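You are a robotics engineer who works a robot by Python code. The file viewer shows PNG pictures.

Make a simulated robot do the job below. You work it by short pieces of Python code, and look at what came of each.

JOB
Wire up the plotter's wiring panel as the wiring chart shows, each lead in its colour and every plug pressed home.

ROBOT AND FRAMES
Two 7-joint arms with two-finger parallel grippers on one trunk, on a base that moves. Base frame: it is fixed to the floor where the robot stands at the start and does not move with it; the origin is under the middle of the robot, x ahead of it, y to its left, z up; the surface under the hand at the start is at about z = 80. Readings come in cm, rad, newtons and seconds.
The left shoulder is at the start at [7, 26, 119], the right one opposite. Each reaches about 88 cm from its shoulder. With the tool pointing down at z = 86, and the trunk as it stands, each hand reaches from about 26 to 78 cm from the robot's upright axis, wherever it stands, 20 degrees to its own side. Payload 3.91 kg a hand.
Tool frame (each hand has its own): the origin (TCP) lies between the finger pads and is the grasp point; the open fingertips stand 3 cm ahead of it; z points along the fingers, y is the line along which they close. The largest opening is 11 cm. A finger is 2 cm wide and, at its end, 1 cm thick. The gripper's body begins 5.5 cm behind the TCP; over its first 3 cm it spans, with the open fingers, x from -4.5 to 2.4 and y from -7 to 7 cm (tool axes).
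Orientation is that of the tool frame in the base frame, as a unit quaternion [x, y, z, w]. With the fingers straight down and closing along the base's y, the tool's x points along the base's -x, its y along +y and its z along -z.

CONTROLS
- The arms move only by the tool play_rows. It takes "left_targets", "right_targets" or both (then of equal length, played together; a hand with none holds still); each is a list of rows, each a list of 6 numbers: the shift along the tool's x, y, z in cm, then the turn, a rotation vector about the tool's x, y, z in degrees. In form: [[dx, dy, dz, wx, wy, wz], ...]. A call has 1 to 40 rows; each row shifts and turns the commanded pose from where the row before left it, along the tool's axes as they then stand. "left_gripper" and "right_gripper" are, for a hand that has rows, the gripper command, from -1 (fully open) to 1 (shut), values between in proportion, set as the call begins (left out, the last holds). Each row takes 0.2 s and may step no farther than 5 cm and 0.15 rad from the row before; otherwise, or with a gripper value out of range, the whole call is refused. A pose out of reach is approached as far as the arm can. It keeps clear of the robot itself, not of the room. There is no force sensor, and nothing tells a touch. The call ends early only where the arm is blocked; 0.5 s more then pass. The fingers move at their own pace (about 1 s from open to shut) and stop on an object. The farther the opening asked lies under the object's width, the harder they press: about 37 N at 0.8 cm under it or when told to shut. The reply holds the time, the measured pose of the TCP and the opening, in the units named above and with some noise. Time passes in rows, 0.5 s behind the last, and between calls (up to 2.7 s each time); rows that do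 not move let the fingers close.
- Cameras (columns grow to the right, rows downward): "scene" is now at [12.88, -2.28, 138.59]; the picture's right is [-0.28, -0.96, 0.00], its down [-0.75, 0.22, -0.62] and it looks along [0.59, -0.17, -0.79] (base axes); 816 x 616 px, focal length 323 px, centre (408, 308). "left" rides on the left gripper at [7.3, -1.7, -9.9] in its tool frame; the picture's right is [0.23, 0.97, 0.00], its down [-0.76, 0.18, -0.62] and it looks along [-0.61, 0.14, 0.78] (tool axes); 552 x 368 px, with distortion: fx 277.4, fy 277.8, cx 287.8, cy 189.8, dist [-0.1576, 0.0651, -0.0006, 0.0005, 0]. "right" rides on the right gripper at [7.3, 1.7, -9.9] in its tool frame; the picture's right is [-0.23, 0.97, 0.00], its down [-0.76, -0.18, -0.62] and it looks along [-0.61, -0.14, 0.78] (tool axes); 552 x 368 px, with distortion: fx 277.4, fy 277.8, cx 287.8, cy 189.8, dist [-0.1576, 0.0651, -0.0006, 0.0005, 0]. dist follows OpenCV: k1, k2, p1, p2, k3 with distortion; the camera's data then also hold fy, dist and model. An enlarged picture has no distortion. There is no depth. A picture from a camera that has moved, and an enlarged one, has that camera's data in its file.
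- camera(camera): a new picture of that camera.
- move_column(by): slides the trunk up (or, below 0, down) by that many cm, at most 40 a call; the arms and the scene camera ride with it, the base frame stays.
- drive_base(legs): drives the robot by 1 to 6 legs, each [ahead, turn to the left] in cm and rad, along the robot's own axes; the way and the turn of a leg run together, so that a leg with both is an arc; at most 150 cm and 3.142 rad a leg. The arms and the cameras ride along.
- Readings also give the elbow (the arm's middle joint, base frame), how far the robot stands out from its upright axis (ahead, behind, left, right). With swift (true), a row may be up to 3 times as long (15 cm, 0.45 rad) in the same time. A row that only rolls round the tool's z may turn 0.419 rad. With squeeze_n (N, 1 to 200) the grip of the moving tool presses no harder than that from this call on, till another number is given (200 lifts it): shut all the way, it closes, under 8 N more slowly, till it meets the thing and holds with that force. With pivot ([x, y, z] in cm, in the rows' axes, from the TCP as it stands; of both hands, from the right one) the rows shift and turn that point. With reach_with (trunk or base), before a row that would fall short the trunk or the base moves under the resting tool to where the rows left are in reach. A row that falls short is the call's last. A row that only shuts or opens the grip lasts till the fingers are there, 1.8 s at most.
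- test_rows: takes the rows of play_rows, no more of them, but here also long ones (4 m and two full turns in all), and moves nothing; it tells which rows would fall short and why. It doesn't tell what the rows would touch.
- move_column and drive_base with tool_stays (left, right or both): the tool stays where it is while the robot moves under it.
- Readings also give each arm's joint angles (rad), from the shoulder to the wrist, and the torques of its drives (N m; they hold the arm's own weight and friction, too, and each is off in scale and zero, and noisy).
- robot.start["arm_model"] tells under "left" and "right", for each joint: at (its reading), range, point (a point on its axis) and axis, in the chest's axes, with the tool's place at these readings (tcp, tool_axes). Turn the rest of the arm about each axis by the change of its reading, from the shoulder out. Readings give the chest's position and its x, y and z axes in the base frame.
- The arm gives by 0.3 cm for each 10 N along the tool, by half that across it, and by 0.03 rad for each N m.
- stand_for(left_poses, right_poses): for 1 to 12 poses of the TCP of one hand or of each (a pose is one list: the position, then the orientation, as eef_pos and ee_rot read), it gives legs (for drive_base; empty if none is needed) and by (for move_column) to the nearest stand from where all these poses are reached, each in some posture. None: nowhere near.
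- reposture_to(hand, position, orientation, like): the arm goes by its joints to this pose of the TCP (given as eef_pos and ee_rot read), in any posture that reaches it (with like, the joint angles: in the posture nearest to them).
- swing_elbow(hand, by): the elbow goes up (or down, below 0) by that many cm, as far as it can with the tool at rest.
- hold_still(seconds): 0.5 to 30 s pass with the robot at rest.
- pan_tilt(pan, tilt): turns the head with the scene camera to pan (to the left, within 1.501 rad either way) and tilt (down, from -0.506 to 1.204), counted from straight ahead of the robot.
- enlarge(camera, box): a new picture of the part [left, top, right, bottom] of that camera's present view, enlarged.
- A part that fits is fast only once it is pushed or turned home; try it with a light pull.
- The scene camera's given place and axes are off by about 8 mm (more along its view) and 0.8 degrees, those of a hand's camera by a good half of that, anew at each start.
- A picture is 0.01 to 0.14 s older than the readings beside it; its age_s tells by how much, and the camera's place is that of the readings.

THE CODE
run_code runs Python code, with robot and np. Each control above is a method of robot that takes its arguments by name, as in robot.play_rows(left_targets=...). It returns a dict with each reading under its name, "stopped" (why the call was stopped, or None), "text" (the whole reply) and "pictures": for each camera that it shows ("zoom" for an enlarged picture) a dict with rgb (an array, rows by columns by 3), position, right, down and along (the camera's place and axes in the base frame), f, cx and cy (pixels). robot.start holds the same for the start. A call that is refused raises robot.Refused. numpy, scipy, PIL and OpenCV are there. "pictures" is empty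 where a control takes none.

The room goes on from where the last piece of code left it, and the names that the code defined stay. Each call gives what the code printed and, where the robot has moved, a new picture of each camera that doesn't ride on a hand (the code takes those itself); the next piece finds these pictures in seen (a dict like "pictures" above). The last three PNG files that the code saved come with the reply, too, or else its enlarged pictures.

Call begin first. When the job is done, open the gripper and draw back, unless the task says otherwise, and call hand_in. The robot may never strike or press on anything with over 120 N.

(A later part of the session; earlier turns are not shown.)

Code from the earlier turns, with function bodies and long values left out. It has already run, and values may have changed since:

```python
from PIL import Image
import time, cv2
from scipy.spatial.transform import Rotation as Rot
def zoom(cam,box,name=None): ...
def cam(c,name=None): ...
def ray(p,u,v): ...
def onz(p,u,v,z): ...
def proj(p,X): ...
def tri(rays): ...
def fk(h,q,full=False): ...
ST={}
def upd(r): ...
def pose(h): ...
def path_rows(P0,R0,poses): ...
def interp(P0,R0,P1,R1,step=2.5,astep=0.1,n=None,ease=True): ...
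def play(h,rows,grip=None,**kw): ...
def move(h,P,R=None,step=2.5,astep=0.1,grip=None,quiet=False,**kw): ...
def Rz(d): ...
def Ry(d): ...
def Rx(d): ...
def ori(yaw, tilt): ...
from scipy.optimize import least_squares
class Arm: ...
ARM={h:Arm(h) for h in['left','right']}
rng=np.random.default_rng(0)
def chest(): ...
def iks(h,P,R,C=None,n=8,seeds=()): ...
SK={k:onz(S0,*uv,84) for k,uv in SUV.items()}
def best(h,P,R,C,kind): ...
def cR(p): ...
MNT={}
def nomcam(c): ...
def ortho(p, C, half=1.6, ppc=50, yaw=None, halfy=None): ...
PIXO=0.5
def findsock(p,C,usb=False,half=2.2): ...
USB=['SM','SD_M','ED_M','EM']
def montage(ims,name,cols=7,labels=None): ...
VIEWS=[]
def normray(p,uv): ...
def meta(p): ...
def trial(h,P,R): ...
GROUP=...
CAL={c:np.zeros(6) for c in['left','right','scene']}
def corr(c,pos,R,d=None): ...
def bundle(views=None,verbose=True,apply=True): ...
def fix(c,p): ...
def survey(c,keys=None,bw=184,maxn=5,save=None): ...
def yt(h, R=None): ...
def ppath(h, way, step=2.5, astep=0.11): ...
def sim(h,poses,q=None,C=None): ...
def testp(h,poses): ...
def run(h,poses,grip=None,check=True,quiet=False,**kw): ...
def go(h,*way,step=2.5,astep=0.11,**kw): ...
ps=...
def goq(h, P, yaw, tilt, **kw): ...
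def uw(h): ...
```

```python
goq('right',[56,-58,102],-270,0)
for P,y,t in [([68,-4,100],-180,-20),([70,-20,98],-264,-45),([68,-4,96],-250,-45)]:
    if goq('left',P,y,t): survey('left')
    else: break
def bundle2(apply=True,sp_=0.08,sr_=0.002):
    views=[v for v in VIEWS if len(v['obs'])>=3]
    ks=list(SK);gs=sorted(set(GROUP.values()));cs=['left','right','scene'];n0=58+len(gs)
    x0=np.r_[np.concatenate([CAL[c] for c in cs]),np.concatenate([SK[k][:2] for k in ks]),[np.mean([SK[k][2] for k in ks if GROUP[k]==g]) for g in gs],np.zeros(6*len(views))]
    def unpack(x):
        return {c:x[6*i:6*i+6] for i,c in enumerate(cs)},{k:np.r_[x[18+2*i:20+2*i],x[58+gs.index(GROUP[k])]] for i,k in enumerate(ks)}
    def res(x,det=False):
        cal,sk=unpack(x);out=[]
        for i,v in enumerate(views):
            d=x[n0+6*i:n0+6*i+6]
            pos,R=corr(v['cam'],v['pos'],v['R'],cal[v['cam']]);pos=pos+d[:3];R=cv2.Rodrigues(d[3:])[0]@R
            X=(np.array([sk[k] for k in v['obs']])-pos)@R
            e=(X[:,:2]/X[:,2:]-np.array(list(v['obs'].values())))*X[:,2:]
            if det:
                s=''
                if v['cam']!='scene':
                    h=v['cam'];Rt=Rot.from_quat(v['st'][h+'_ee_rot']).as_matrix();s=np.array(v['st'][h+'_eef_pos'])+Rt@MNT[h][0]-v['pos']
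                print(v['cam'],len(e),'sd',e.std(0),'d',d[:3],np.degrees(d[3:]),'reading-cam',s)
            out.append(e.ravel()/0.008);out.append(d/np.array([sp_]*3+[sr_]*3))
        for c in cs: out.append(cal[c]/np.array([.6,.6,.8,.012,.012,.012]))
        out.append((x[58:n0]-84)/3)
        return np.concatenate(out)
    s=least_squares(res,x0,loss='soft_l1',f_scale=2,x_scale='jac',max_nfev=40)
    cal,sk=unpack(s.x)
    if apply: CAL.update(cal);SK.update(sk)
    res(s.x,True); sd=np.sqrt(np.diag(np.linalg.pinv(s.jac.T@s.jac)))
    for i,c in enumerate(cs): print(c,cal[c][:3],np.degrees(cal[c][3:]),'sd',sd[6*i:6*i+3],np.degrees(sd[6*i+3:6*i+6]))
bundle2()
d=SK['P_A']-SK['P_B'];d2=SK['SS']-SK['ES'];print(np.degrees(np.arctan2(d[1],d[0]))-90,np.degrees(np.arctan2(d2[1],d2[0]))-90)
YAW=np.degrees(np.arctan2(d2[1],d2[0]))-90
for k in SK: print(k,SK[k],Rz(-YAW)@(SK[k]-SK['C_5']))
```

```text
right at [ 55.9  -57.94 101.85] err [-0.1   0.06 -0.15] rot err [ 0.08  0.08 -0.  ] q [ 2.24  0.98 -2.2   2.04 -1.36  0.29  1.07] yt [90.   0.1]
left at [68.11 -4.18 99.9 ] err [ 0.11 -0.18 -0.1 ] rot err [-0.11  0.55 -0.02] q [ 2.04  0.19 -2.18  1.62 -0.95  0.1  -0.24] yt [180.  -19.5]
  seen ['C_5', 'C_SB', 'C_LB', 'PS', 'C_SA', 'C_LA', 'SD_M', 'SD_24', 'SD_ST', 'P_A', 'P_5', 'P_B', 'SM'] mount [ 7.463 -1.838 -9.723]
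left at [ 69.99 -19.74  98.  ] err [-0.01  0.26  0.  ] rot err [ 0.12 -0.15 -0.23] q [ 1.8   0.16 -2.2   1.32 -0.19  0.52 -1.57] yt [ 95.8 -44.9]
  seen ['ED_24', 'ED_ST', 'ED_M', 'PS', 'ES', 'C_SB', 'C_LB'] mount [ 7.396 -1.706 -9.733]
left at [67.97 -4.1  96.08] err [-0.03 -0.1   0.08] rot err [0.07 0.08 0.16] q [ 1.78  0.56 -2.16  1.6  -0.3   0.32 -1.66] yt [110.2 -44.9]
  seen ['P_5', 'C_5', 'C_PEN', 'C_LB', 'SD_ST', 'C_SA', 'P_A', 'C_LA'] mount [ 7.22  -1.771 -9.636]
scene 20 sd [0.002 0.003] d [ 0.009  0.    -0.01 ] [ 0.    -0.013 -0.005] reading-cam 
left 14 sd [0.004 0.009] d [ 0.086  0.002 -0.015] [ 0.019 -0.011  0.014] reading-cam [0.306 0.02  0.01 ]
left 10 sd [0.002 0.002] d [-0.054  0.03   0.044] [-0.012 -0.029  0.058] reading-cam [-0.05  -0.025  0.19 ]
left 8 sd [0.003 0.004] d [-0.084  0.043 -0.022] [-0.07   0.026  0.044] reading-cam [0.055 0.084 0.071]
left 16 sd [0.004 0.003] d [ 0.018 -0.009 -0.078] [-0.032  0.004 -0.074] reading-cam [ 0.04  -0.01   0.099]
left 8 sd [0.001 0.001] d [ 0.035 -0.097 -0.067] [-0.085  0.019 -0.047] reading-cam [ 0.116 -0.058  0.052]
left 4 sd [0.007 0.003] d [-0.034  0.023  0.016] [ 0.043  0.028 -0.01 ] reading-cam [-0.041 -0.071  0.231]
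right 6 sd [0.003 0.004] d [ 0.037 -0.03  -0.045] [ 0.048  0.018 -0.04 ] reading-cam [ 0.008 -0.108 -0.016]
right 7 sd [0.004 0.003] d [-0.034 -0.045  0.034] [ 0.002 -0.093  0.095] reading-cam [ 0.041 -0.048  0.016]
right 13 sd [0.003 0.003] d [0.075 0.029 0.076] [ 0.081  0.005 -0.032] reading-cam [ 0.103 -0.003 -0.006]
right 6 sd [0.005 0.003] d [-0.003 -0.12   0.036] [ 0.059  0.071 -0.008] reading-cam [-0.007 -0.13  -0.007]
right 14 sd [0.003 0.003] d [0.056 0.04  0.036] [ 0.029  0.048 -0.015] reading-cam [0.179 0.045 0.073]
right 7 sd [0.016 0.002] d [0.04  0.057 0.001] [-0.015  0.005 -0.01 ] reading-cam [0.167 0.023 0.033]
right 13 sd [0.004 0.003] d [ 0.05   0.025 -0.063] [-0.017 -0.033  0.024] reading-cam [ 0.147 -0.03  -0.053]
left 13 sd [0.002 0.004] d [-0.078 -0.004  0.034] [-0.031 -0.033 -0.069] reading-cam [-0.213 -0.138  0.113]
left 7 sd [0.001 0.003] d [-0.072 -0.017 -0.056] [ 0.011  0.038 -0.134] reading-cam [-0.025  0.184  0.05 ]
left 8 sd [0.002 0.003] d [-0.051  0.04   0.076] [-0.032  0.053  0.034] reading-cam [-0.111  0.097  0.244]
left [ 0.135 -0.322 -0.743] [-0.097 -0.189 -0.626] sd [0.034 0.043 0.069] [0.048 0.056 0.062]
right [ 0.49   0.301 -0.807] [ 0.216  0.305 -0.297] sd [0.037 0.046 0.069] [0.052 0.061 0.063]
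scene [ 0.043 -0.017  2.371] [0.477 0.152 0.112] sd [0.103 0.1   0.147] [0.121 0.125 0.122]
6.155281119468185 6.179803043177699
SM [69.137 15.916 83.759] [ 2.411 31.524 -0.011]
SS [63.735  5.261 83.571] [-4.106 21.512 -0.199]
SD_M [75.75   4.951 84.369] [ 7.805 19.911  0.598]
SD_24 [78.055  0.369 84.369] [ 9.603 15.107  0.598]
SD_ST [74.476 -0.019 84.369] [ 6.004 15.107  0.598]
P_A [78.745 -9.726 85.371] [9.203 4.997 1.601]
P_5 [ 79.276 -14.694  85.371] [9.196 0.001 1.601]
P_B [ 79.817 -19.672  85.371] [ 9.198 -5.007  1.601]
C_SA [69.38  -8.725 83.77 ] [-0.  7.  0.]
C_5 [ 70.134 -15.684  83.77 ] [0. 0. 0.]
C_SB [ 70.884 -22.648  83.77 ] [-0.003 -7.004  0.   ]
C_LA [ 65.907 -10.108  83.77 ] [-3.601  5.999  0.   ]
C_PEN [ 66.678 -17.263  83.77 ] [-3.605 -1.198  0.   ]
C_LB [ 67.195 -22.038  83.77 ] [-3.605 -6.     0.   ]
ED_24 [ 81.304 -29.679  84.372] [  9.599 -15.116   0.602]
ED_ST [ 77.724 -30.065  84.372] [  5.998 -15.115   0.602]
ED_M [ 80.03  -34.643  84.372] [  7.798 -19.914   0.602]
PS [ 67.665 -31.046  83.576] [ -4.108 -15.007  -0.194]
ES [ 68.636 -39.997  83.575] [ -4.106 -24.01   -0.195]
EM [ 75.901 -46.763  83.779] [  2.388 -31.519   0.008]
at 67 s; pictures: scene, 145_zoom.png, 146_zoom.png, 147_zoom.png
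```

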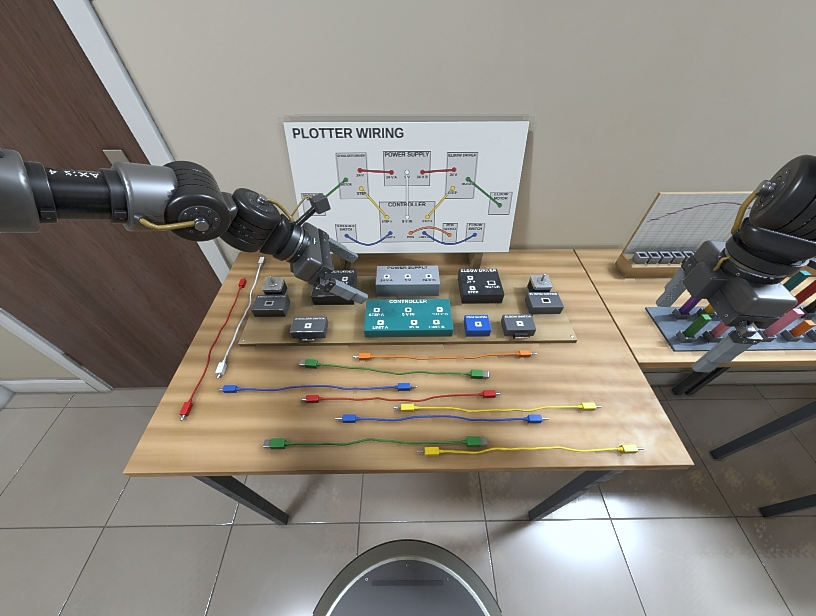

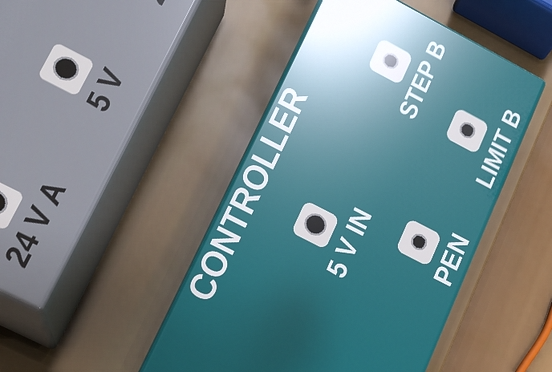

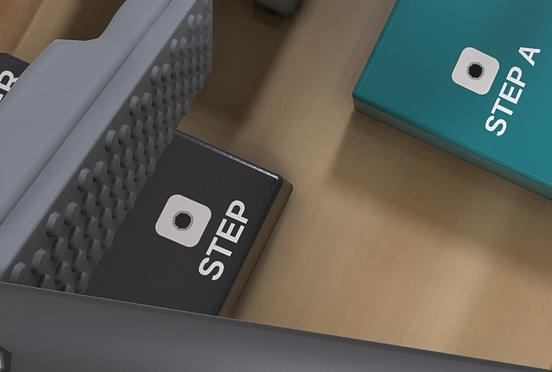

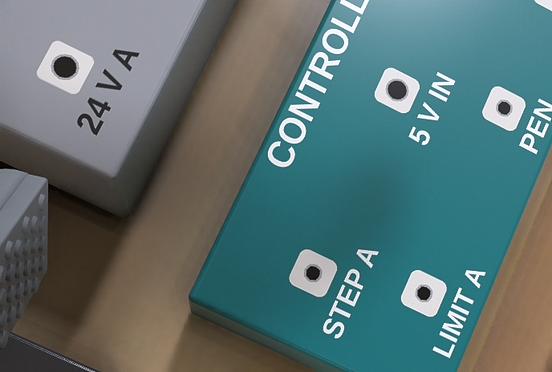

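```python
for k in ['SM','EM']: SK[k][2]=SK['C_5'][2]
def shot(c,X,z=6,name=None,size=None):
    p0=fix(c,nomcam(c)) if c!='scene' else fix(c,SCM)
    u,v=proj(p0,X)[0]; W,H=(816,616) if c=='scene' else (552,368)
    w,hh=W/z,H/z; l=np.clip(u-w/2,0,W-w);t=np.clip(v-hh/2,0,H-hh)
    p=fix(c,zoom(c,[l,t,l+w,t+hh],name)); p['st']=dict(ST); return p
SCM=meta(cam('scene'))
goq('left',[52,-26,100],-264,-50)
goq('left',[52,-30,88],-264,-55,grip=-0.0)
upd(robot.hold_still(seconds=0.5));print(ST['left_finger_gap'])
A0=fix('left',cam('left','a.png'))
A1=shot('left',[52,-32.7,80.6],3,'b.png')
A2=shot('scene',[52,-30,86],6,'c.png')
```

```text
left at [ 51.9  -26.04  99.8 ] err [-0.1  -0.04 -0.2 ] rot err [-0.02  0.12  0.2 ] q [ 1.8   0.26 -1.99  2.01 -0.29 -0.08 -1.43] yt [ 96.2 -50. ]
left at [ 51.97 -30.07  87.96] err [-0.03 -0.07 -0.04] rot err [ 0.1  -0.23 -0.3 ] q [ 1.5   0.16 -2.09  1.82 -0.1  -0.16 -1.7 ] yt [ 95.7 -54.9]
5.56
at 72 s; pictures: scene, a.png, b.png, c.png
```

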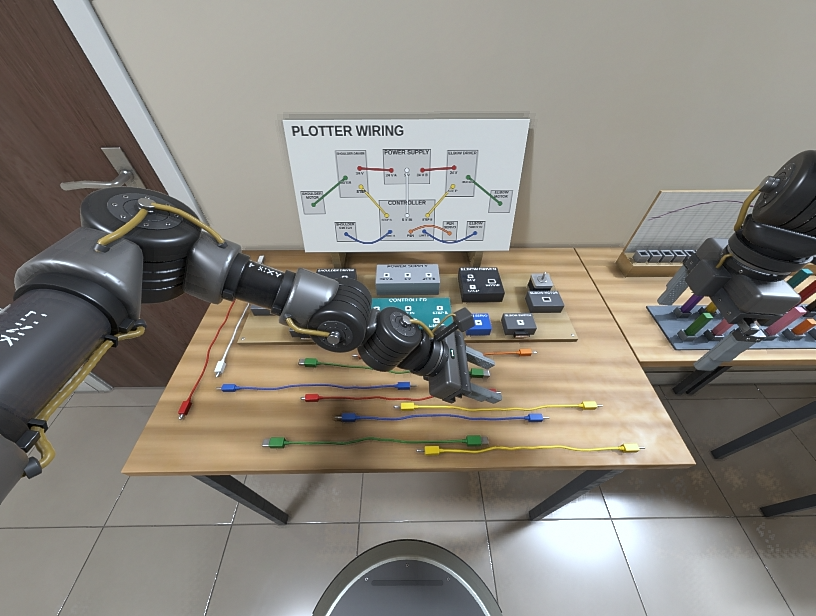

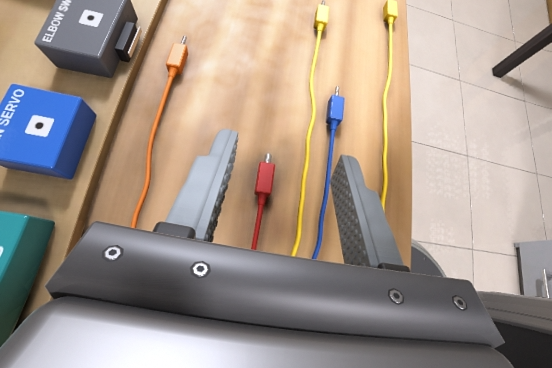

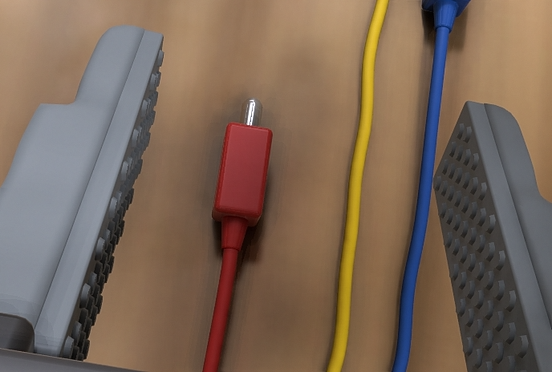

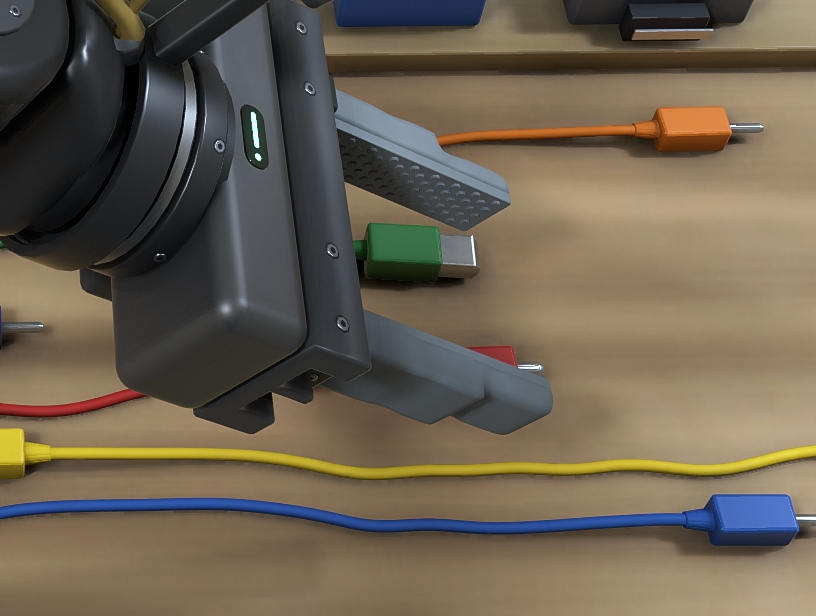

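```python
def fib(n):
    i=np.arange(n)+.5;ph=np.arccos(1-2*i/n);th=np.pi*(1+5**.5)*i
    return np.vstack([np.c_[np.cos(th)*np.sin(ph),np.sin(th)*np.sin(ph),np.cos(ph)],np.eye(3),-np.eye(3)])
SPH=fib(60);SG=np.array([[a,b,c] for a in(-1,1) for b in(-1,1) for c in(-1,1)],float)
DIM=dict(jack=dict(L=2.4,W=1.2,H=1.2,rb=.15,Lp=1.3,r=.175),barrel=dict(L=2.4,W=1.2,H=1.2,rb=.15,Lp=.95,r=.275),usb=dict(L=2.4,W=1.6,H=1.2,rb=.15,Lp=1.2,pw=1.2,ph=.8))
KIND=dict(red='barrel',white='barrel',green='usb',blue='jack',yellow='jack',orange='jack')
ANG=np.linspace(0,2*np.pi,24,endpoint=False)
def parts(d):
    hs=np.array([d['L'],d['W'],d['H']])/2-d['rb']
    body=(SG[:,None]*hs+SPH[None]*d['rb']).reshape(-1,3)
    L=d['L']/2
    ring=lambda x,r:np.c_[np.full(24,x),r*np.cos(ANG),r*np.sin(ANG)]
    if 'r' in d:
        r=d['r'];pin=np.vstack([ring(L,r),ring(L+d['Lp']-d.get('tl',.2),r),ring(L+d['Lp'],r*d.get('tr',.5))])
    else:
        q=lambda x,c:np.array([[x,a*(d['pw']/2-c),b*(d['ph']/2-c)] for a in(-1,1) for b in(-1,1)])
        pin=np.vstack([q(L,0),q(L+d['Lp']-d.get('tl',.2),0),q(L+d['Lp'],d.get('tc',.08))])
    boot=np.vstack([ring(-L,.33),ring(-L-.9,.24)])
    return body,pin,boot
def hull2(uv): return cv2.convexHull(uv.astype(np.float32),returnPoints=False).ravel()
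def score(rgb,col):
    a=rgb.astype(np.float32);R,G,B=a[...,0],a[...,1],a[...,2];s=R+G+B+20
    if col=='red': return np.clip(((R-G)/s-.14)/.2,0,1)
    if col=='blue': return np.clip(((B-np.maximum(R,G*.9))/s-.05)/.15,0,1)
    if col=='green': return np.clip((np.minimum(G-R,G-B)/s-.02)/.1,0,1)
    if col=='yellow': return np.clip(((G-B)/s-.13)/.12,0,1)
    if col=='orange': return np.clip(((R-B)/s-.26)/.14,0,1)
    if col=='white': return np.clip((.13-np.abs(R-B)/s)/.08,0,1)*np.clip((s/3-70)/50,0,1)
def samp(im,uv): 
    return cv2.remap(im,(uv[...,0]-PIXO).astype(np.float32),(uv[...,1]-PIXO).astype(np.float32),cv2.INTER_LINEAR,borderMode=cv2.BORDER_REPLICATE)
def edges(p,P,R,d,col,rng_cm,usepin=True,occ=None):
    prt=parts(d);uv=[proj(p,x@R.T+P) for x in prt];hi=[hull2(u) for u in uv];hl=[u[i].astype(np.float32) for u,i in zip(uv,hi)]
    ppc=p['f']/((P-p['position'])@p['along']);w=max(2.5,rng_cm*ppc);ts=np.arange(-w,w+.01,.5)
    if 'fl' not in p: p['fl']=cv2.GaussianBlur(p['rgb'].astype(np.float32),(0,0),0.8)
    if ('sc',col) not in p: p[('sc',col)]=cv2.GaussianBlur(score(p['rgb'],col),(0,0),0.8)
    H,W=p['rgb'].shape[:2];out=[]
    for k in ([0,1] if usepin else [0]):
        U=uv[k][hi[k]];c=U.mean(0);S=[]
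        for i in range(len(U)):
            a,b=U[i],U[(i+1)%len(U)];l=np.linalg.norm(b-a)
            if l<1e-3: continue
            n=np.array([b[1]-a[1],a[0]-b[0]])/l
            if n@(a-c)<0:n=-n
            m=max(int(l/(ppc*.08)),1 if rng.random()<l/(ppc*.08) else 0)
            for t in (np.arange(m)+.5)/max(m,1):
                x=a+(b-a)*t
                if not(3<x[0]<W-3 and 3<x[1]<H-3): continue
                if any(cv2.pointPolygonTest(hl[j],(float(x[0]),float(x[1])),True)>-.06*ppc for j in range(3) if j!=k): continue
                if occ and any(cv2.pointPolygonTest(o,(float(x[0]),float(x[1])),True)>-.05*ppc for o in occ): continue
                S.append((x,n,hi[k][i],hi[k][(i+1)%len(U)],t))
        if not S: continue
        X=np.array([s[0] for s in S]);N=np.array([s[1] for s in S]);G=X[:,None]+N[:,None]*ts[None,:,None]
        g=np.linalg.norm(samp(p['fl'],G+N[:,None])-samp(p['fl'],G-N[:,None]),axis=2)/255
        if k==0:
            e=max(1.5,.03*ppc);gs=samp(p[('sc',col)],G-e*N[:,None])-samp(p[('sc',col)],G+e*N[:,None])
            sc=np.clip(gs,0,1)*(np.sqrt(g)+.15)
        else: sc=np.sqrt(g)*.6
        sc=sc*np.exp(-.5*(ts/w)**2*1.0)
        for i,s in enumerate(S):
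            j=sc[i].argmax()
            if sc[i,j]<.08 or j==0 or j==len(ts)-1: continue
            a,b,c_=sc[i,j-1:j+2];t=ts[j]+.25*(a-c_)/(a-2*b+c_-1e-9)
            out.append((k,s[2],s[3],s[4],s[0]+s[1]*t,s[1],ppc))
    return out
def fitplug(views,col,mk,x0,prior,dims=None,usepin=True,sched=(.35,.25,.15,.1,.06,.05),occ=None,verbose=False):
    # mk(x)->(P,R,dims) ; views may carry their own frame through mk's 2nd argument
    x=np.array(x0,float);x0=x.copy()
    for rg in sched:
        E=[]
        for i,p in enumerate(views):
            P,R,d=mk(x,i);e=edges(p,P,R,d,col,rg,usepin and rg<.2,occ[i] if occ else None)
            E.append([np.array([q[j] for q in e]) for j in range(7)] if e else None)
        def res(x):
            o=[]
            for i,(p,e) in enumerate(zip(views,E)):
                if e is None: continue
                P,R,d=mk(x,i);b,pn,_=parts(d);A=np.vstack([b,pn]);off=e[0]*len(b)
                X=A[e[1]+off]*(1-e[3])[:,None]+A[e[2]+off]*e[3][:,None]
                sg=np.maximum(.012,.6/e[6])
                o.append(((proj(p,X@R.T+P)-e[4])*e[5]).sum(1)/e[6]/sg)
            return np.concatenate(o+[(x-x0)/prior*3])
        s=least_squares(res,x,loss='cauchy' if rg<.2 else 'soft_l1',f_scale=1.5 if rg<.2 else 4,x_scale=np.minimum(prior,.1),max_nfev=15);x=s.x
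    r=res(x)[:-len(x)]
    info=dict(n=len(r),inl=round(float((np.abs(r)<2).mean()),2) if len(r) else 0,E=E,sd=3*np.sqrt(np.diag(np.linalg.pinv(s.jac.T@s.jac))))
    return x,info
def draw(p,P,R,d,E=None,crop=None,up=1,extra=None):
    im=cv2.resize(p['rgb'],None,fx=up,fy=up,interpolation=cv2.INTER_CUBIC) if up!=1 else p['rgb'].copy()
    f=lambda uv:np.round((uv*up-PIXO)*16).astype(np.int32)
    for x,c in zip(parts(d)[:2],[(255,255,255),(0,255,255)]):
        uv=proj(p,x@R.T+P);cv2.polylines(im,[f(uv[hull2(uv)])],True,c,1,cv2.LINE_AA,4)
    if E is not None:
        for q in E[4]: cv2.circle(im,tuple(int(v) for v in f(q)),12,(255,0,255),-1,cv2.LINE_AA,4)
    for X,c in (extra or []): cv2.polylines(im,[f(proj(p,X))],True,c,1,cv2.LINE_AA,4)
    if crop:
        u,v=proj(p,P+R[:,0]*.5)[0]*up;l=int(np.clip(u-crop/2,0,max(0,im.shape[1]-crop)));t=int(np.clip(v-crop/2,0,max(0,im.shape[0]-crop)));im=im[t:t+crop,l:l+crop]
    return im
S1=fix('scene',cam('scene'))
G0={'red':onz(A0,266,178,80.6),'orange':onz(A0,177,57,80.6),'blue':onz(A0,335,110,80.6)}
print(G0)
DV={c:[shot('left',G0[c]+[0,-.4,0],5)] for c in G0};DV['green']=[]
G0['green']=onz(S1,478,373,80.6)
goq('left',[50,-33,89],-200,-25)
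for c in G0: DV[c].append(shot('left',G0[c],5))
goq('left',[52,-24,92],-264,-55)
for c in G0: DV[c].append(shot('left',G0[c],5))
goq('left',[52,-12,100],-264,-45)
for c in G0: DV[c].append(shot('scene',G0[c],6))
montage([p['rgb'] for c in G0 for p in DV[c][:-1]],'a.png',cols=3)
```

```text
{'red': array([ 53.04 , -32.885,  80.6  ]), 'orange': array([ 63.232, -40.996,  80.6  ]), 'blue': array([ 48.986, -40.632,  80.6  ])}
left at [ 49.93 -33.01  89.12] err [-0.07 -0.01  0.12] rot err [-0.18 -0.3  -0.19] q [ 1.7  -0.39 -1.88  1.7  -1.23 -0.37  0.07] yt [159.8 -25.3]
left at [ 52.17 -24.04  92.01] err [ 0.17 -0.04  0.01] rot err [-0.07  0.28 -0.02] q [ 1.5   0.37 -1.95  1.96 -0.25 -0.11 -1.74] yt [ 96. -55.]
left at [ 51.87 -11.84 100.01] err [-0.13  0.16  0.01] rot err [-0.03 -0.03  0.07] q [ 1.83  0.62 -1.98  2.13 -0.46  0.09 -1.6 ] yt [ 96.1 -45. ]
at 81 s; pictures: scene, a.png
```

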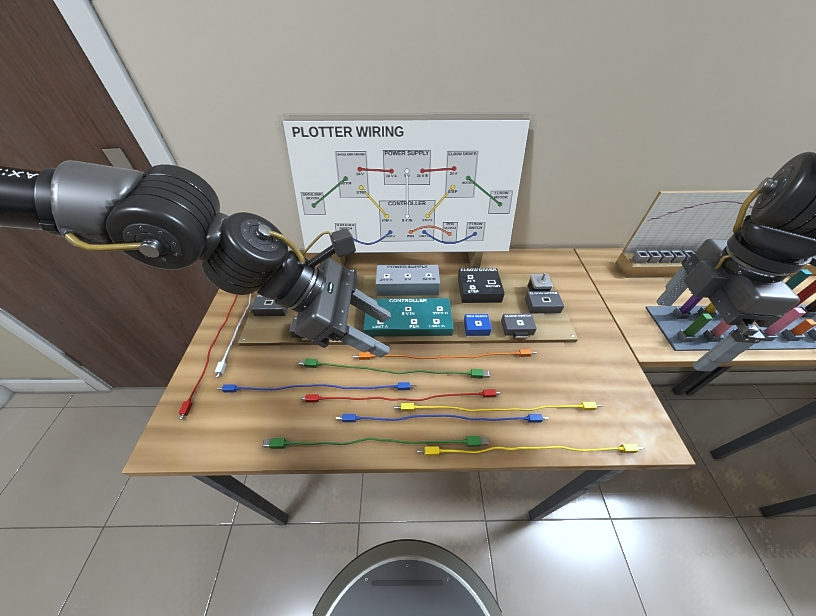

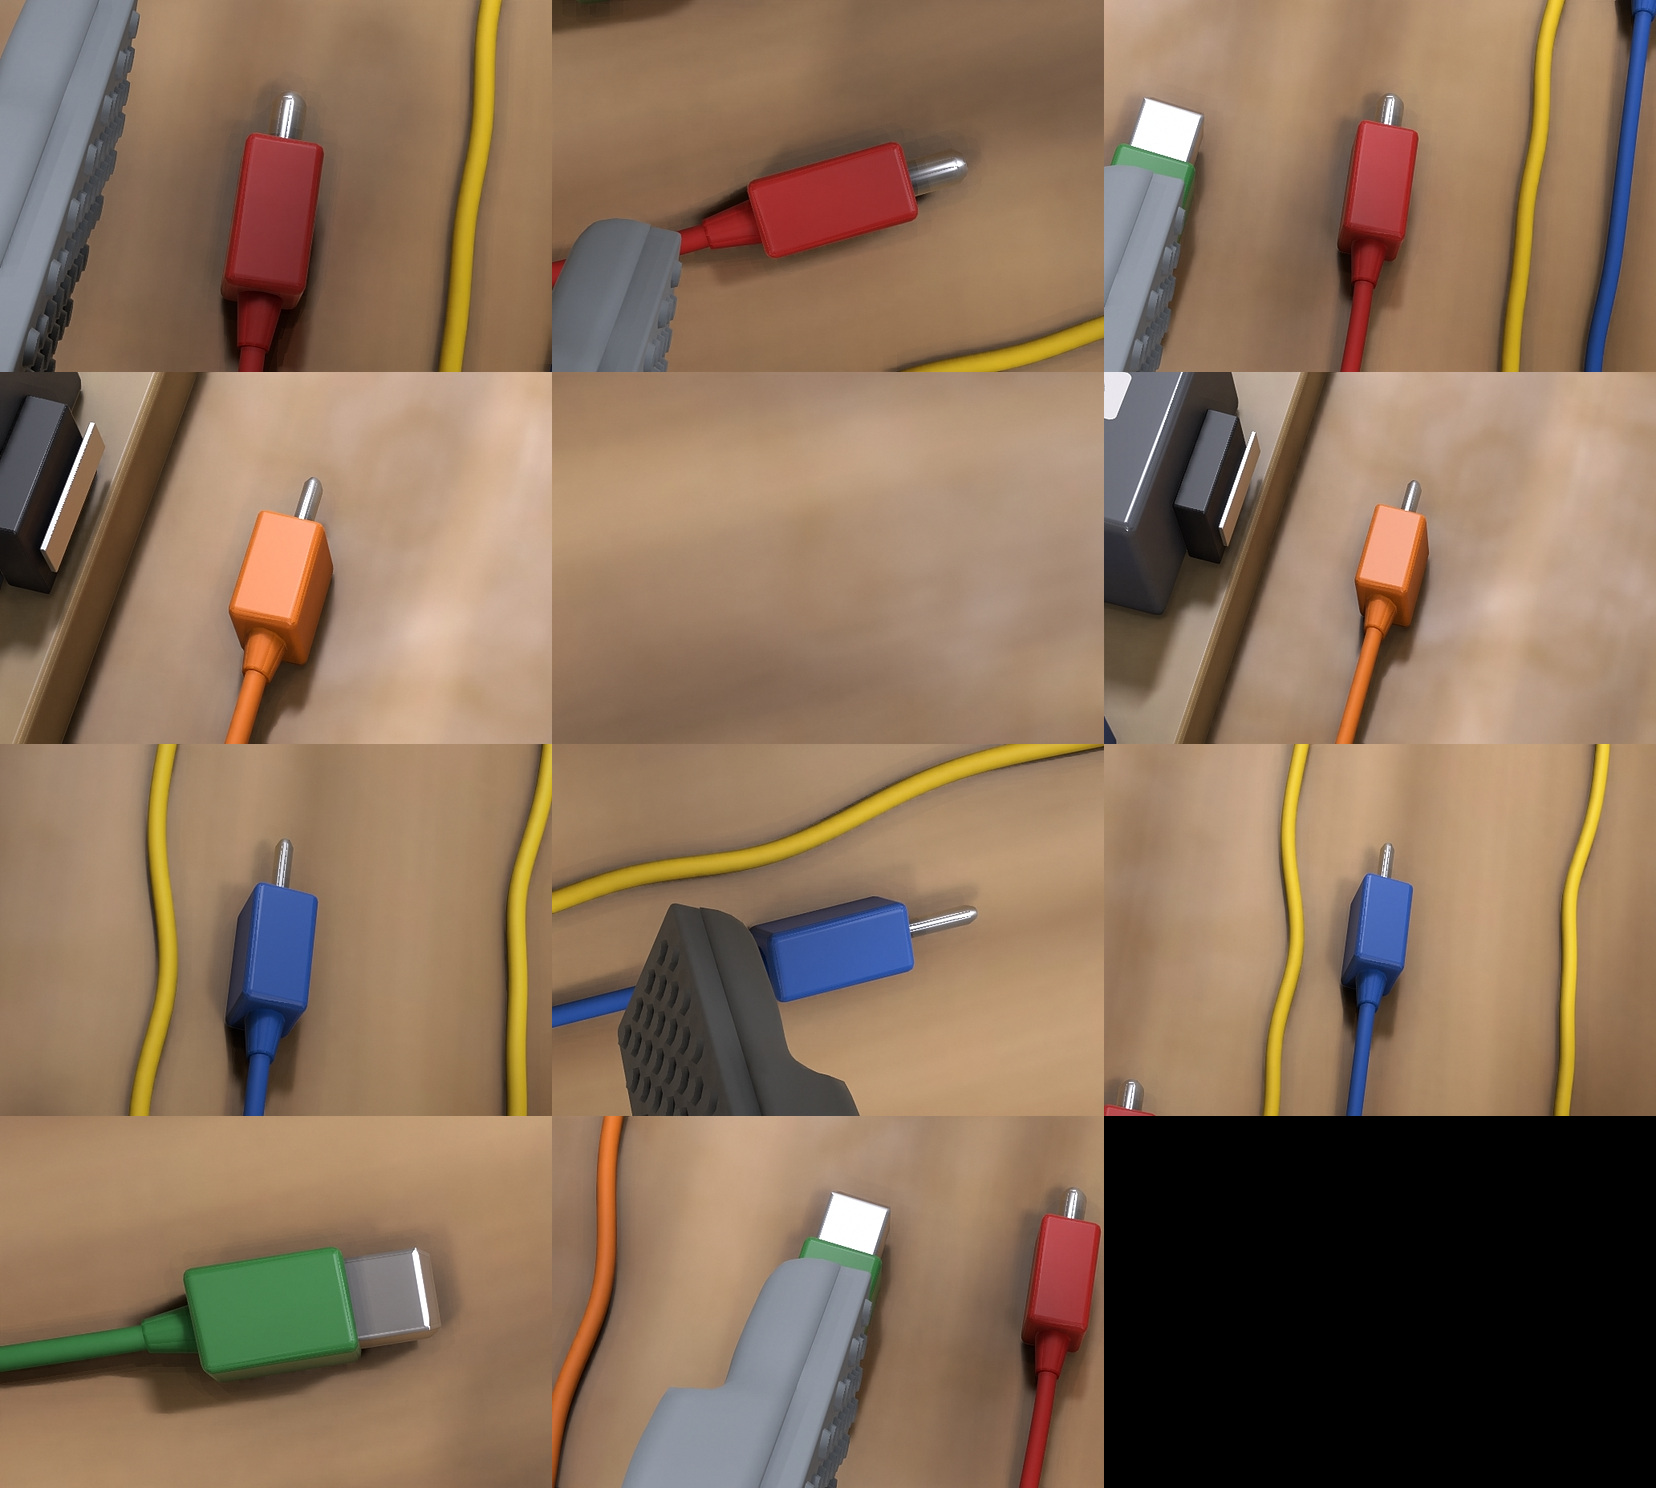

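```python
DV['orange']=[DV['orange'][i] for i in (0,2,3)];DV['green']=[DV['green'][i] for i in (0,2)]
ims=[]
for c in G0:
    d0=DIM[KIND[c]];ks=['L','W','H','rb','Lp']+(['r'] if 'r' in d0 else ['pw','ph']);nv=len(DV[c])
    def mk(x,i,d0=d0,ks=ks):
        d=dict(d0);d.update(zip(ks,x[4:4+len(ks)]));return x[:3]+x[4+len(ks)+3*i:][:3],Rz(x[3]),d
    x0=np.r_[G0[c],-84,[d0[k] for k in ks],np.zeros(3*nv)]
    pr=np.r_[1,1,1,20,[.5]*len(ks),[.15]*(3*nv)];pr[7]=.1
    t=time.time();x,info=fitplug(DV[c],c,mk,x0,pr,sched=(.5,.35,.25,.19,.15,.1,.06,.05))
    print(c,x[:4],dict(zip(ks,x[4:].round(3))),x[4+len(ks):],info['n'],info['inl'],time.time()-t)
    for i,p in enumerate(DV[c]): ims.append(draw(p,*mk(x,i),info['E'][i],crop=280,up=2 if p['cam']=='scene' else 1))
montage(ims,'a.png',cols=5)
```

```text
red [ 53.047 -32.844  80.456 -82.868] {'L': np.float64(2.388), 'W': np.float64(1.169), 'H': np.float64(1.235), 'rb': np.float64(0.144), 'Lp': np.float64(0.873), 'r': np.float64(0.259)} [ 0.044  0.108  0.152  0.062 -0.012  0.403 -0.109  0.005 -0.026 -0.049 -0.033 -0.026] 351 0.93 4.16021203994751
orange [ 62.948 -40.769  80.713 -82.307] {'L': np.float64(2.409), 'W': np.float64(1.203), 'H': np.float64(1.178), 'rb': np.float64(0.166), 'Lp': np.float64(1.344), 'r': np.float64(0.047)} [ 0.123  0.027  0.027 -0.001  0.011  0.012 -0.076 -0.15  -0.044] 284 1.0 2.513418436050415
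blue [ 48.791 -41.003  80.064 -84.132] {'L': np.float64(2.356), 'W': np.float64(1.11), 'H': np.float64(1.224), 'rb': np.float64(0.089), 'Lp': np.float64(1.42), 'r': np.float64(0.051)} [ 0.017 -0.    -0.004  0.014  0.014 -0.036 -0.122 -0.066  0.018  0.     0.288  0.499] 330 0.96 5.118921756744385
green [ 57.144 -30.704  80.468 -88.793] {'L': np.float64(2.378), 'W': np.float64(1.296), 'H': np.float64(1.59), 'rb': np.float64(0.133), 'Lp': np.float64(1.153), 'pw': np.float64(0.977), 'ph': np.float64(0.981)} [ 0.139  0.013  0.021 -0.037 -0.009 -0.024] 209 0.98 1.5168943405151367
at 81 s; pictures: a.png
```

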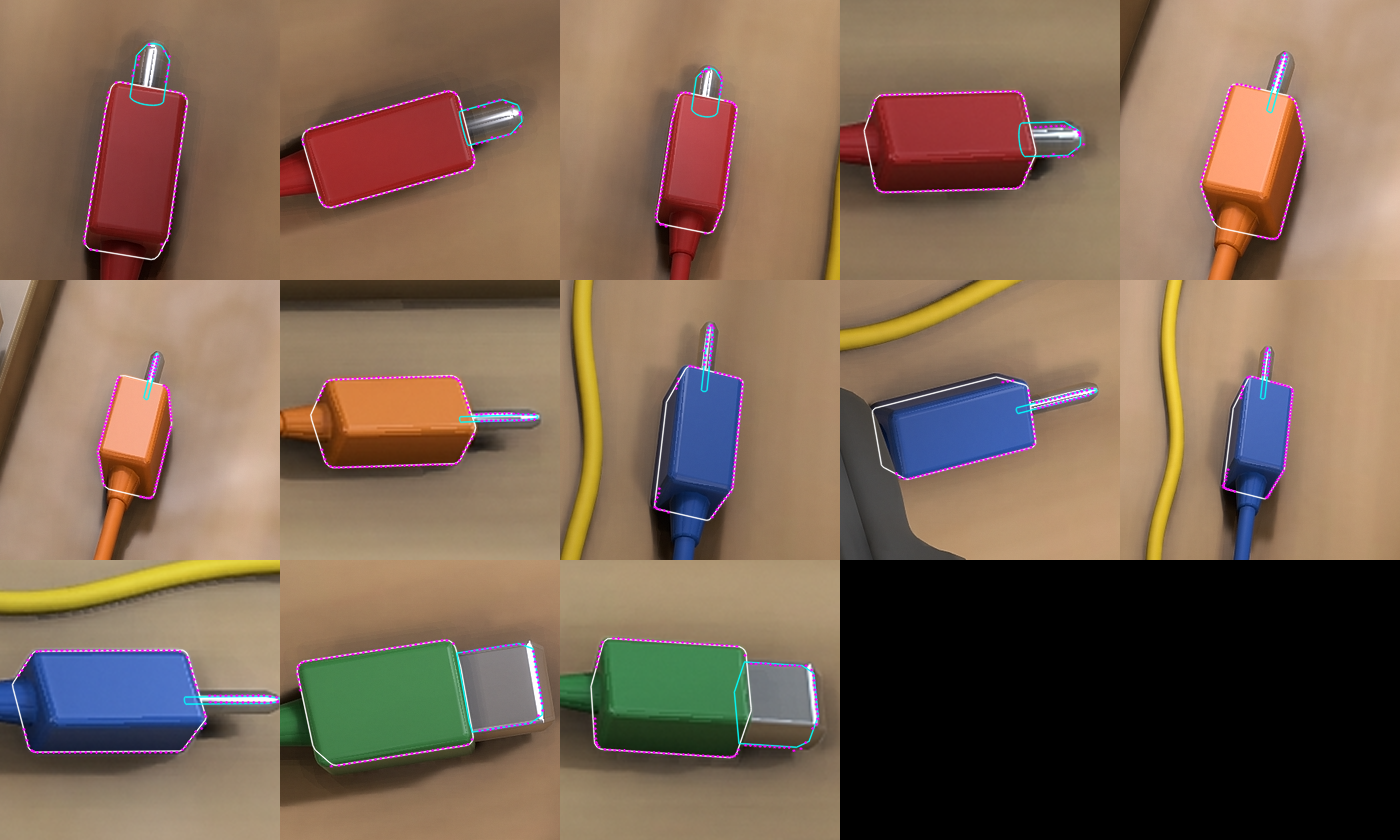

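```python
from scipy.optimize import minimize
def regscore(p,col,P,R,d):
    if ('cs',col) not in p:
        s=2*score(p['rgb'],col)-1; p[('cs',col)]=np.pad(np.cumsum(s,1),((0,0),(1,0))).astype(np.float32)
    cs=p[('cs',col)];H,W=cs.shape
    hs=np.array([d['L'],d['W'],d['H']])/2-.04
    uv=proj(p,(SG*hs)@R.T+P);U=uv[hull2(uv)]
    y=np.arange(max(0,int(U[:,1].min())),min(H,int(U[:,1].max())+1))+.5
    if len(y)==0: return 0
    A=U;B=np.roll(U,-1,0);t=(y[:,None]-A[:,1])/(B[:,1]-A[:,1]+1e-9);X=A[:,0]+t*(B[:,0]-A[:,0]);ok=(t>=0)&(t<=1)
    lo=np.where(ok,X,1e9).min(1);hi=np.where(ok,X,-1e9).max(1);m=hi>lo;yi=y[m].astype(int)
    def at(x):
        x=np.clip(x,0,W-1.001);i=x.astype(int);return cs[yi,i]*(1-(x-i))+cs[yi,i+1]*(x-i)
    ppc=p['f']/((P-p['position'])@p['along'])
    return float((at(hi[m])-at(lo[m])).sum())/ppc**2
def coarse(views,col,mk,x0,steps,prior=None,ntry=4):
    x0=np.array(x0,float);steps=np.array(steps,float);idx=np.nonzero(steps)[0]
    def f(z):
        x=x0.copy();x[idx]+=z*steps[idx]
        return -sum(regscore(p,col,*mk(x,i)) for i,p in enumerate(views))+(0.002 if prior is None else prior)*z@z
    best=None
    for k in range(ntry):
        z0=np.zeros(len(idx)) if k==0 else (best.x+rng.normal(size=len(idx))*.8)
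        s=minimize(f,z0,method='Nelder-Mead',options=dict(initial_simplex=np.vstack([z0,z0+np.eye(len(idx))]),xatol=.02,fatol=.002,maxfev=500))
        if best is None or s.fun<best.fun: best=s
    x=x0.copy();x[idx]+=best.x*steps[idx];return x,-best.fun
DIM['jack'].update(rb=.14,Lp=1.4,tl=.25,tr=.45);DIM['barrel'].update(rb=.14,Lp=.9,tl=.22,tr=.45);DIM['usb'].update(rb=.14,Lp=1.3,pw=1.2,ph=.75,tc=.12)
ims=[]
for c in G0:
    d0=DIM[KIND[c]];ks=['L','W','H'];nv=len(DV[c])
    def mk(x,i,d0=d0,ks=ks):
        d=dict(d0);d.update(zip(ks,x[4:4+len(ks)]));return x[:3]+x[4+len(ks)+3*i:][:3],Rz(x[3]),d
    x0=np.r_[G0[c],-84,[d0[k] for k in ks],np.zeros(3*nv)]
    x0,sc=coarse(DV[c],c,mk,x0,np.r_[.4,.4,.2,8,np.zeros(3+3*nv)])
    pr=np.r_[1,1,1,20,[.3]*len(ks),[.06]*(3*nv)]
    x,info=fitplug(DV[c],c,mk,x0,pr,usepin=False,sched=(.19,.12,.08,.05))
    print(c,x0[:4],x[:4],x[4:7],x[4+len(ks):],info['n'],info['inl'])
    for i,p in enumerate(DV[c]): ims.append(draw(p,*mk(x,i),info['E'][i],crop=280,up=2 if p['cam']=='scene' else 1))
montage(ims,'a.png',cols=5)
```

```text
red [ 53.061 -32.867  80.305 -82.506] [ 53.085 -32.887  80.326 -82.618] [2.389 1.171 1.234] [ 0.006  0.153  0.293  0.025  0.027  0.507 -0.149 -0.009  0.002 -0.024 -0.015 -0.007] 287 0.98
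orange [ 63.112 -40.837  80.233 -82.999] [ 62.929 -40.721  80.768 -83.063] [2.366 1.178 1.187] [ 0.121  0.004  0.004 -0.001  0.001  0.003 -0.129 -0.166 -0.006] 229 1.0
blue [ 48.826 -40.773  80.4   -84.559] [ 48.893 -40.825  80.339 -84.397] [2.388 1.174 1.205] [ 0.001  0.014 -0.011  0.006 -0.022  0.007 -0.15  -0.015  0.008 -0.001  0.025 -0.005] 218 0.98
green [ 57.271 -30.712  80.168 -88.569] [ 57.359 -30.647  80.048 -88.501] [2.404 1.338 1.554] [ 0.004  0.006  0.001 -0.004 -0.147 -0.001] 138 0.99
at 81 s; pictures: a.png
```

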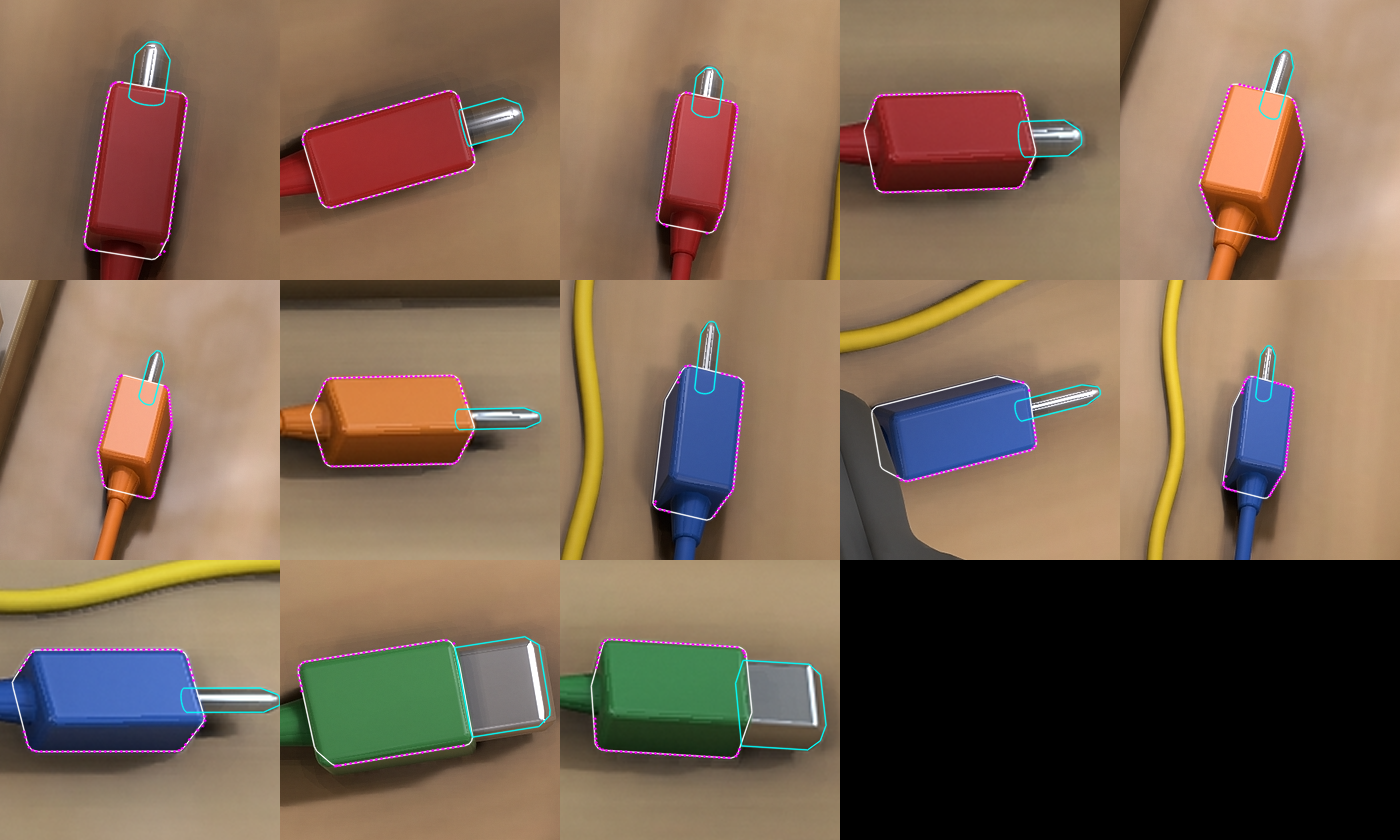

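```python
def fitplug(views,col,mk,x0,prior,usepin=False,sched=(.19,.12,.08,.05),occ=None,xm=None):
    x=np.array(x0,float);xm=x.copy() if xm is None else np.array(xm,float);prior=np.array(prior,float)
    for rg in sched:
        E=[]
        for i,p in enumerate(views):
            P,R,d=mk(x,i);e=edges(p,P,R,d,col,rg,usepin and rg<.1,occ[i] if occ else None)
            E.append([np.array([q[j] for q in e]) for j in range(7)] if e else None)
        def raw(x):
            o=[np.zeros(0)]
            for i,(p,e) in enumerate(zip(views,E)):
                if e is None: continue
                P,R,d=mk(x,i);b,pn,_=parts(d);A=np.vstack([b,pn]);off=e[0]*len(b)
                X=A[e[1]+off]*(1-e[3])[:,None]+A[e[2]+off]*e[3][:,None]
                o.append(((proj(p,X@R.T+P)-e[4])*e[5]).sum(1)/e[6]/np.maximum(.01,.5/e[6]))
            return np.concatenate(o)
        c=max(1.5,rg*20)
        def res(x):
            r=raw(x);return np.r_[np.sign(r)*c*np.sqrt(np.log1p((r/c)**2))/3,(x-xm)/prior]
        s=least_squares(res,x,x_scale=np.minimum(prior,1),max_nfev=15,diff_step=None);x=s.x
    r=raw(x)
    return x,dict(n=len(r),inl=round(float((np.abs(r)<2).mean()),2) if len(r) else 0,E=E,sd=np.sqrt(np.diag(np.linalg.pinv(s.jac.T@s.jac))))
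def score(rgb,col):
    a=rgb.astype(np.float32);R,G,B=a[...,0],a[...,1],a[...,2];s=R+G+B+20
    if col=='red': return np.clip(((R-G)/s-.13)/.15,0,1)
    if col=='blue': return np.clip(((B-np.maximum(R,G*.9))/s-.03)/.12,0,1)
    if col=='green': return np.clip((np.minimum(G-R,G-B)/s+.0)/.08,0,1)
    if col=='yellow': return np.clip(((G-B)/s-.12)/.1,0,1)
    if col=='orange': return np.clip(((R-B)/s-.25)/.12,0,1)
    if col=='white': return np.clip((.13-np.abs(R-B)/s)/.08,0,1)*np.clip((s/3-70)/50,0,1)
for c in G0:
    for p in DV[c]:
        for k in [k for k in p if isinstance(k,tuple)]: del p[k]
ims=[]
for c in G0:
    d0=DIM[KIND[c]];ks=['L','W','H'];nv=len(DV[c])
    def mk(x,i,d0=d0,ks=ks):
        d=dict(d0);d.update(zip(ks,x[4:4+len(ks)]));return x[:3]+x[4+len(ks)+3*i:][:3],Rz(x[3]),d
    x0=np.r_[G0[c],-84,[d0[k] for k in ks],np.zeros(3*nv)]
    x0,sc=coarse(DV[c],c,mk,x0,np.r_[.4,.4,.2,8,np.zeros(3+3*nv)])
    pr=np.r_[1,1,1,20,[.1]*len(ks),[.06]*(3*nv)]
    x,info=fitplug(DV[c],c,mk,x0,pr)
    print(c,x[:4],x[4:7],x[4+len(ks):],info['n'],info['inl'],info['sd'][:7])
p=DV['green'][0];q=DV['green'][1]
montage([cv2.resize(p['rgb'][90:300,150:470],None,fx=2,fy=2,interpolation=cv2.INTER_CUBIC),cv2.resize(q['rgb'][255:360,330:490],None,fx=4,fy=4,interpolation=cv2.INTER_CUBIC)],'a.png')
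```

```text
red [ 53.04  -32.861  80.392 -82.645] [2.428 1.197 1.184] [ 0.047  0.045 -0.009  0.061 -0.009  0.029 -0.095 -0.005 -0.014 -0.014 -0.031 -0.005] 290 0.99 [0.033 0.041 0.1   0.19  0.017 0.008 0.028]
orange [ 63.091 -40.972  80.459 -83.05 ] [2.393 1.199 1.201] [ 0.095  0.05   0.032 -0.042 -0.014  0.004 -0.052 -0.036 -0.035] 237 1.0 [0.072 0.084 0.123 0.264 0.019 0.01  0.021]
blue [ 48.863 -40.795  80.386 -84.491] [2.385 1.187 1.208] [ 0.049  0.021 -0.012  0.052 -0.031  0.006 -0.107 -0.003  0.009  0.006  0.013 -0.003] 297 0.98 [0.031 0.055 0.084 0.216 0.016 0.008 0.023]
green [ 57.348 -30.716  80.066 -88.51 ] [2.428 1.363 1.485] [ 0.014  0.068 -0.014 -0.014 -0.068  0.013] 142 0.99 [0.074 0.045 0.162 0.303 0.026 0.019 0.043]
at 81 s; pictures: a.png
```

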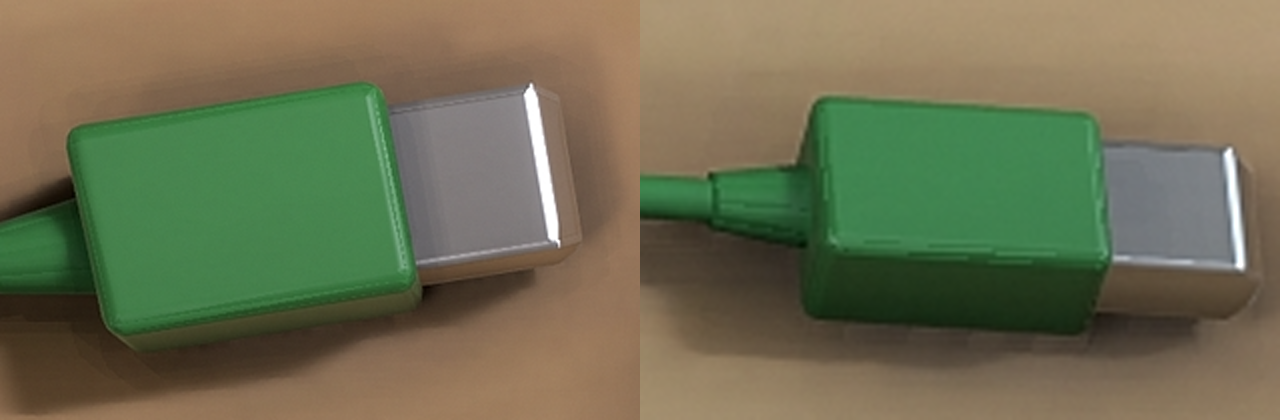

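```python
ZT=79.78
MN={'left':np.array([7.3,-1.7,-9.9]),'right':np.array([7.3,1.7,-9.9])}
for h in MN:
    Rs=[Rot.from_quat(v['st'][h+'_ee_rot']).as_matrix().T@v['R'] for v in VIEWS if v['cam']==h]
    m=Rot.from_matrix(np.array(Rs)).mean();print(h,m.as_matrix().T,np.degrees((Rot.from_matrix(np.array(Rs))*m.inv()).as_rotvec()).std(0))
    MNT[h]=(MN[h],m.as_matrix())
def toolof(p):
    h=p['cam'];pos,R=p['raw'];Rt=R@MNT[h][1].T;return pos-Rt@MNT[h][0],Rt
def padlines(p,gap):
    P,R=toolof(p);out=[]
    for s in(-1,1):
        out.append((np.array([[1,s*gap/2,-3],[1,s*gap/2,3],[-1,s*gap/2,3],[-1,s*gap/2,-3]])@R.T+P,(0,255,0)))
    return out
ims=[]
for h in['left','right']:
    play(h,[[0]*6],grip=0.35);upd(robot.hold_still(seconds=1));g=ST[h+'_finger_gap'];print(g)
    P,R=pose(h);p=shot(h,P+R@[0,0,1.5],3.5)
    im=cv2.resize(p['rgb'],None,fx=1.4,fy=1.4,interpolation=cv2.INTER_CUBIC)
    for X,c in padlines(p,g): cv2.polylines(im,[np.round((proj(p,X)*1.4-.5)*16).astype(np.int32)],False,c,1,cv2.LINE_AA,4)
    ims.append(im)
montage(ims,'a.png')
P,R=pose('left');p=shot('scene',P+R@[0,0,1],6);im=p['rgb'].copy()
for s in(-1,1):
    g=ST['left_finger_gap'];X=np.array([[1,s*g/2,-3],[1,s*g/2,3],[-1,s*g/2,3],[-1,s*g/2,-3]])@R.T+P
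    cv2.polylines(im,[np.round((proj(p,X)-.5)*16).astype(np.int32)],False,(0,255,0),1,cv2.LINE_AA,4)
Image.fromarray(im).save('b.png')
```

```text
left [[ 0.227  0.974 -0.   ]
 [-0.762  0.177 -0.623]
 [-0.607  0.142  0.782]] [0.082 0.069 0.1  ]
right [[-0.227  0.974  0.   ]
 [-0.762 -0.178 -0.623]
 [-0.607 -0.142  0.782]] [0.11  0.068 0.068]
3.52
3.58
at 85 s; pictures: scene, a.png, b.png
```

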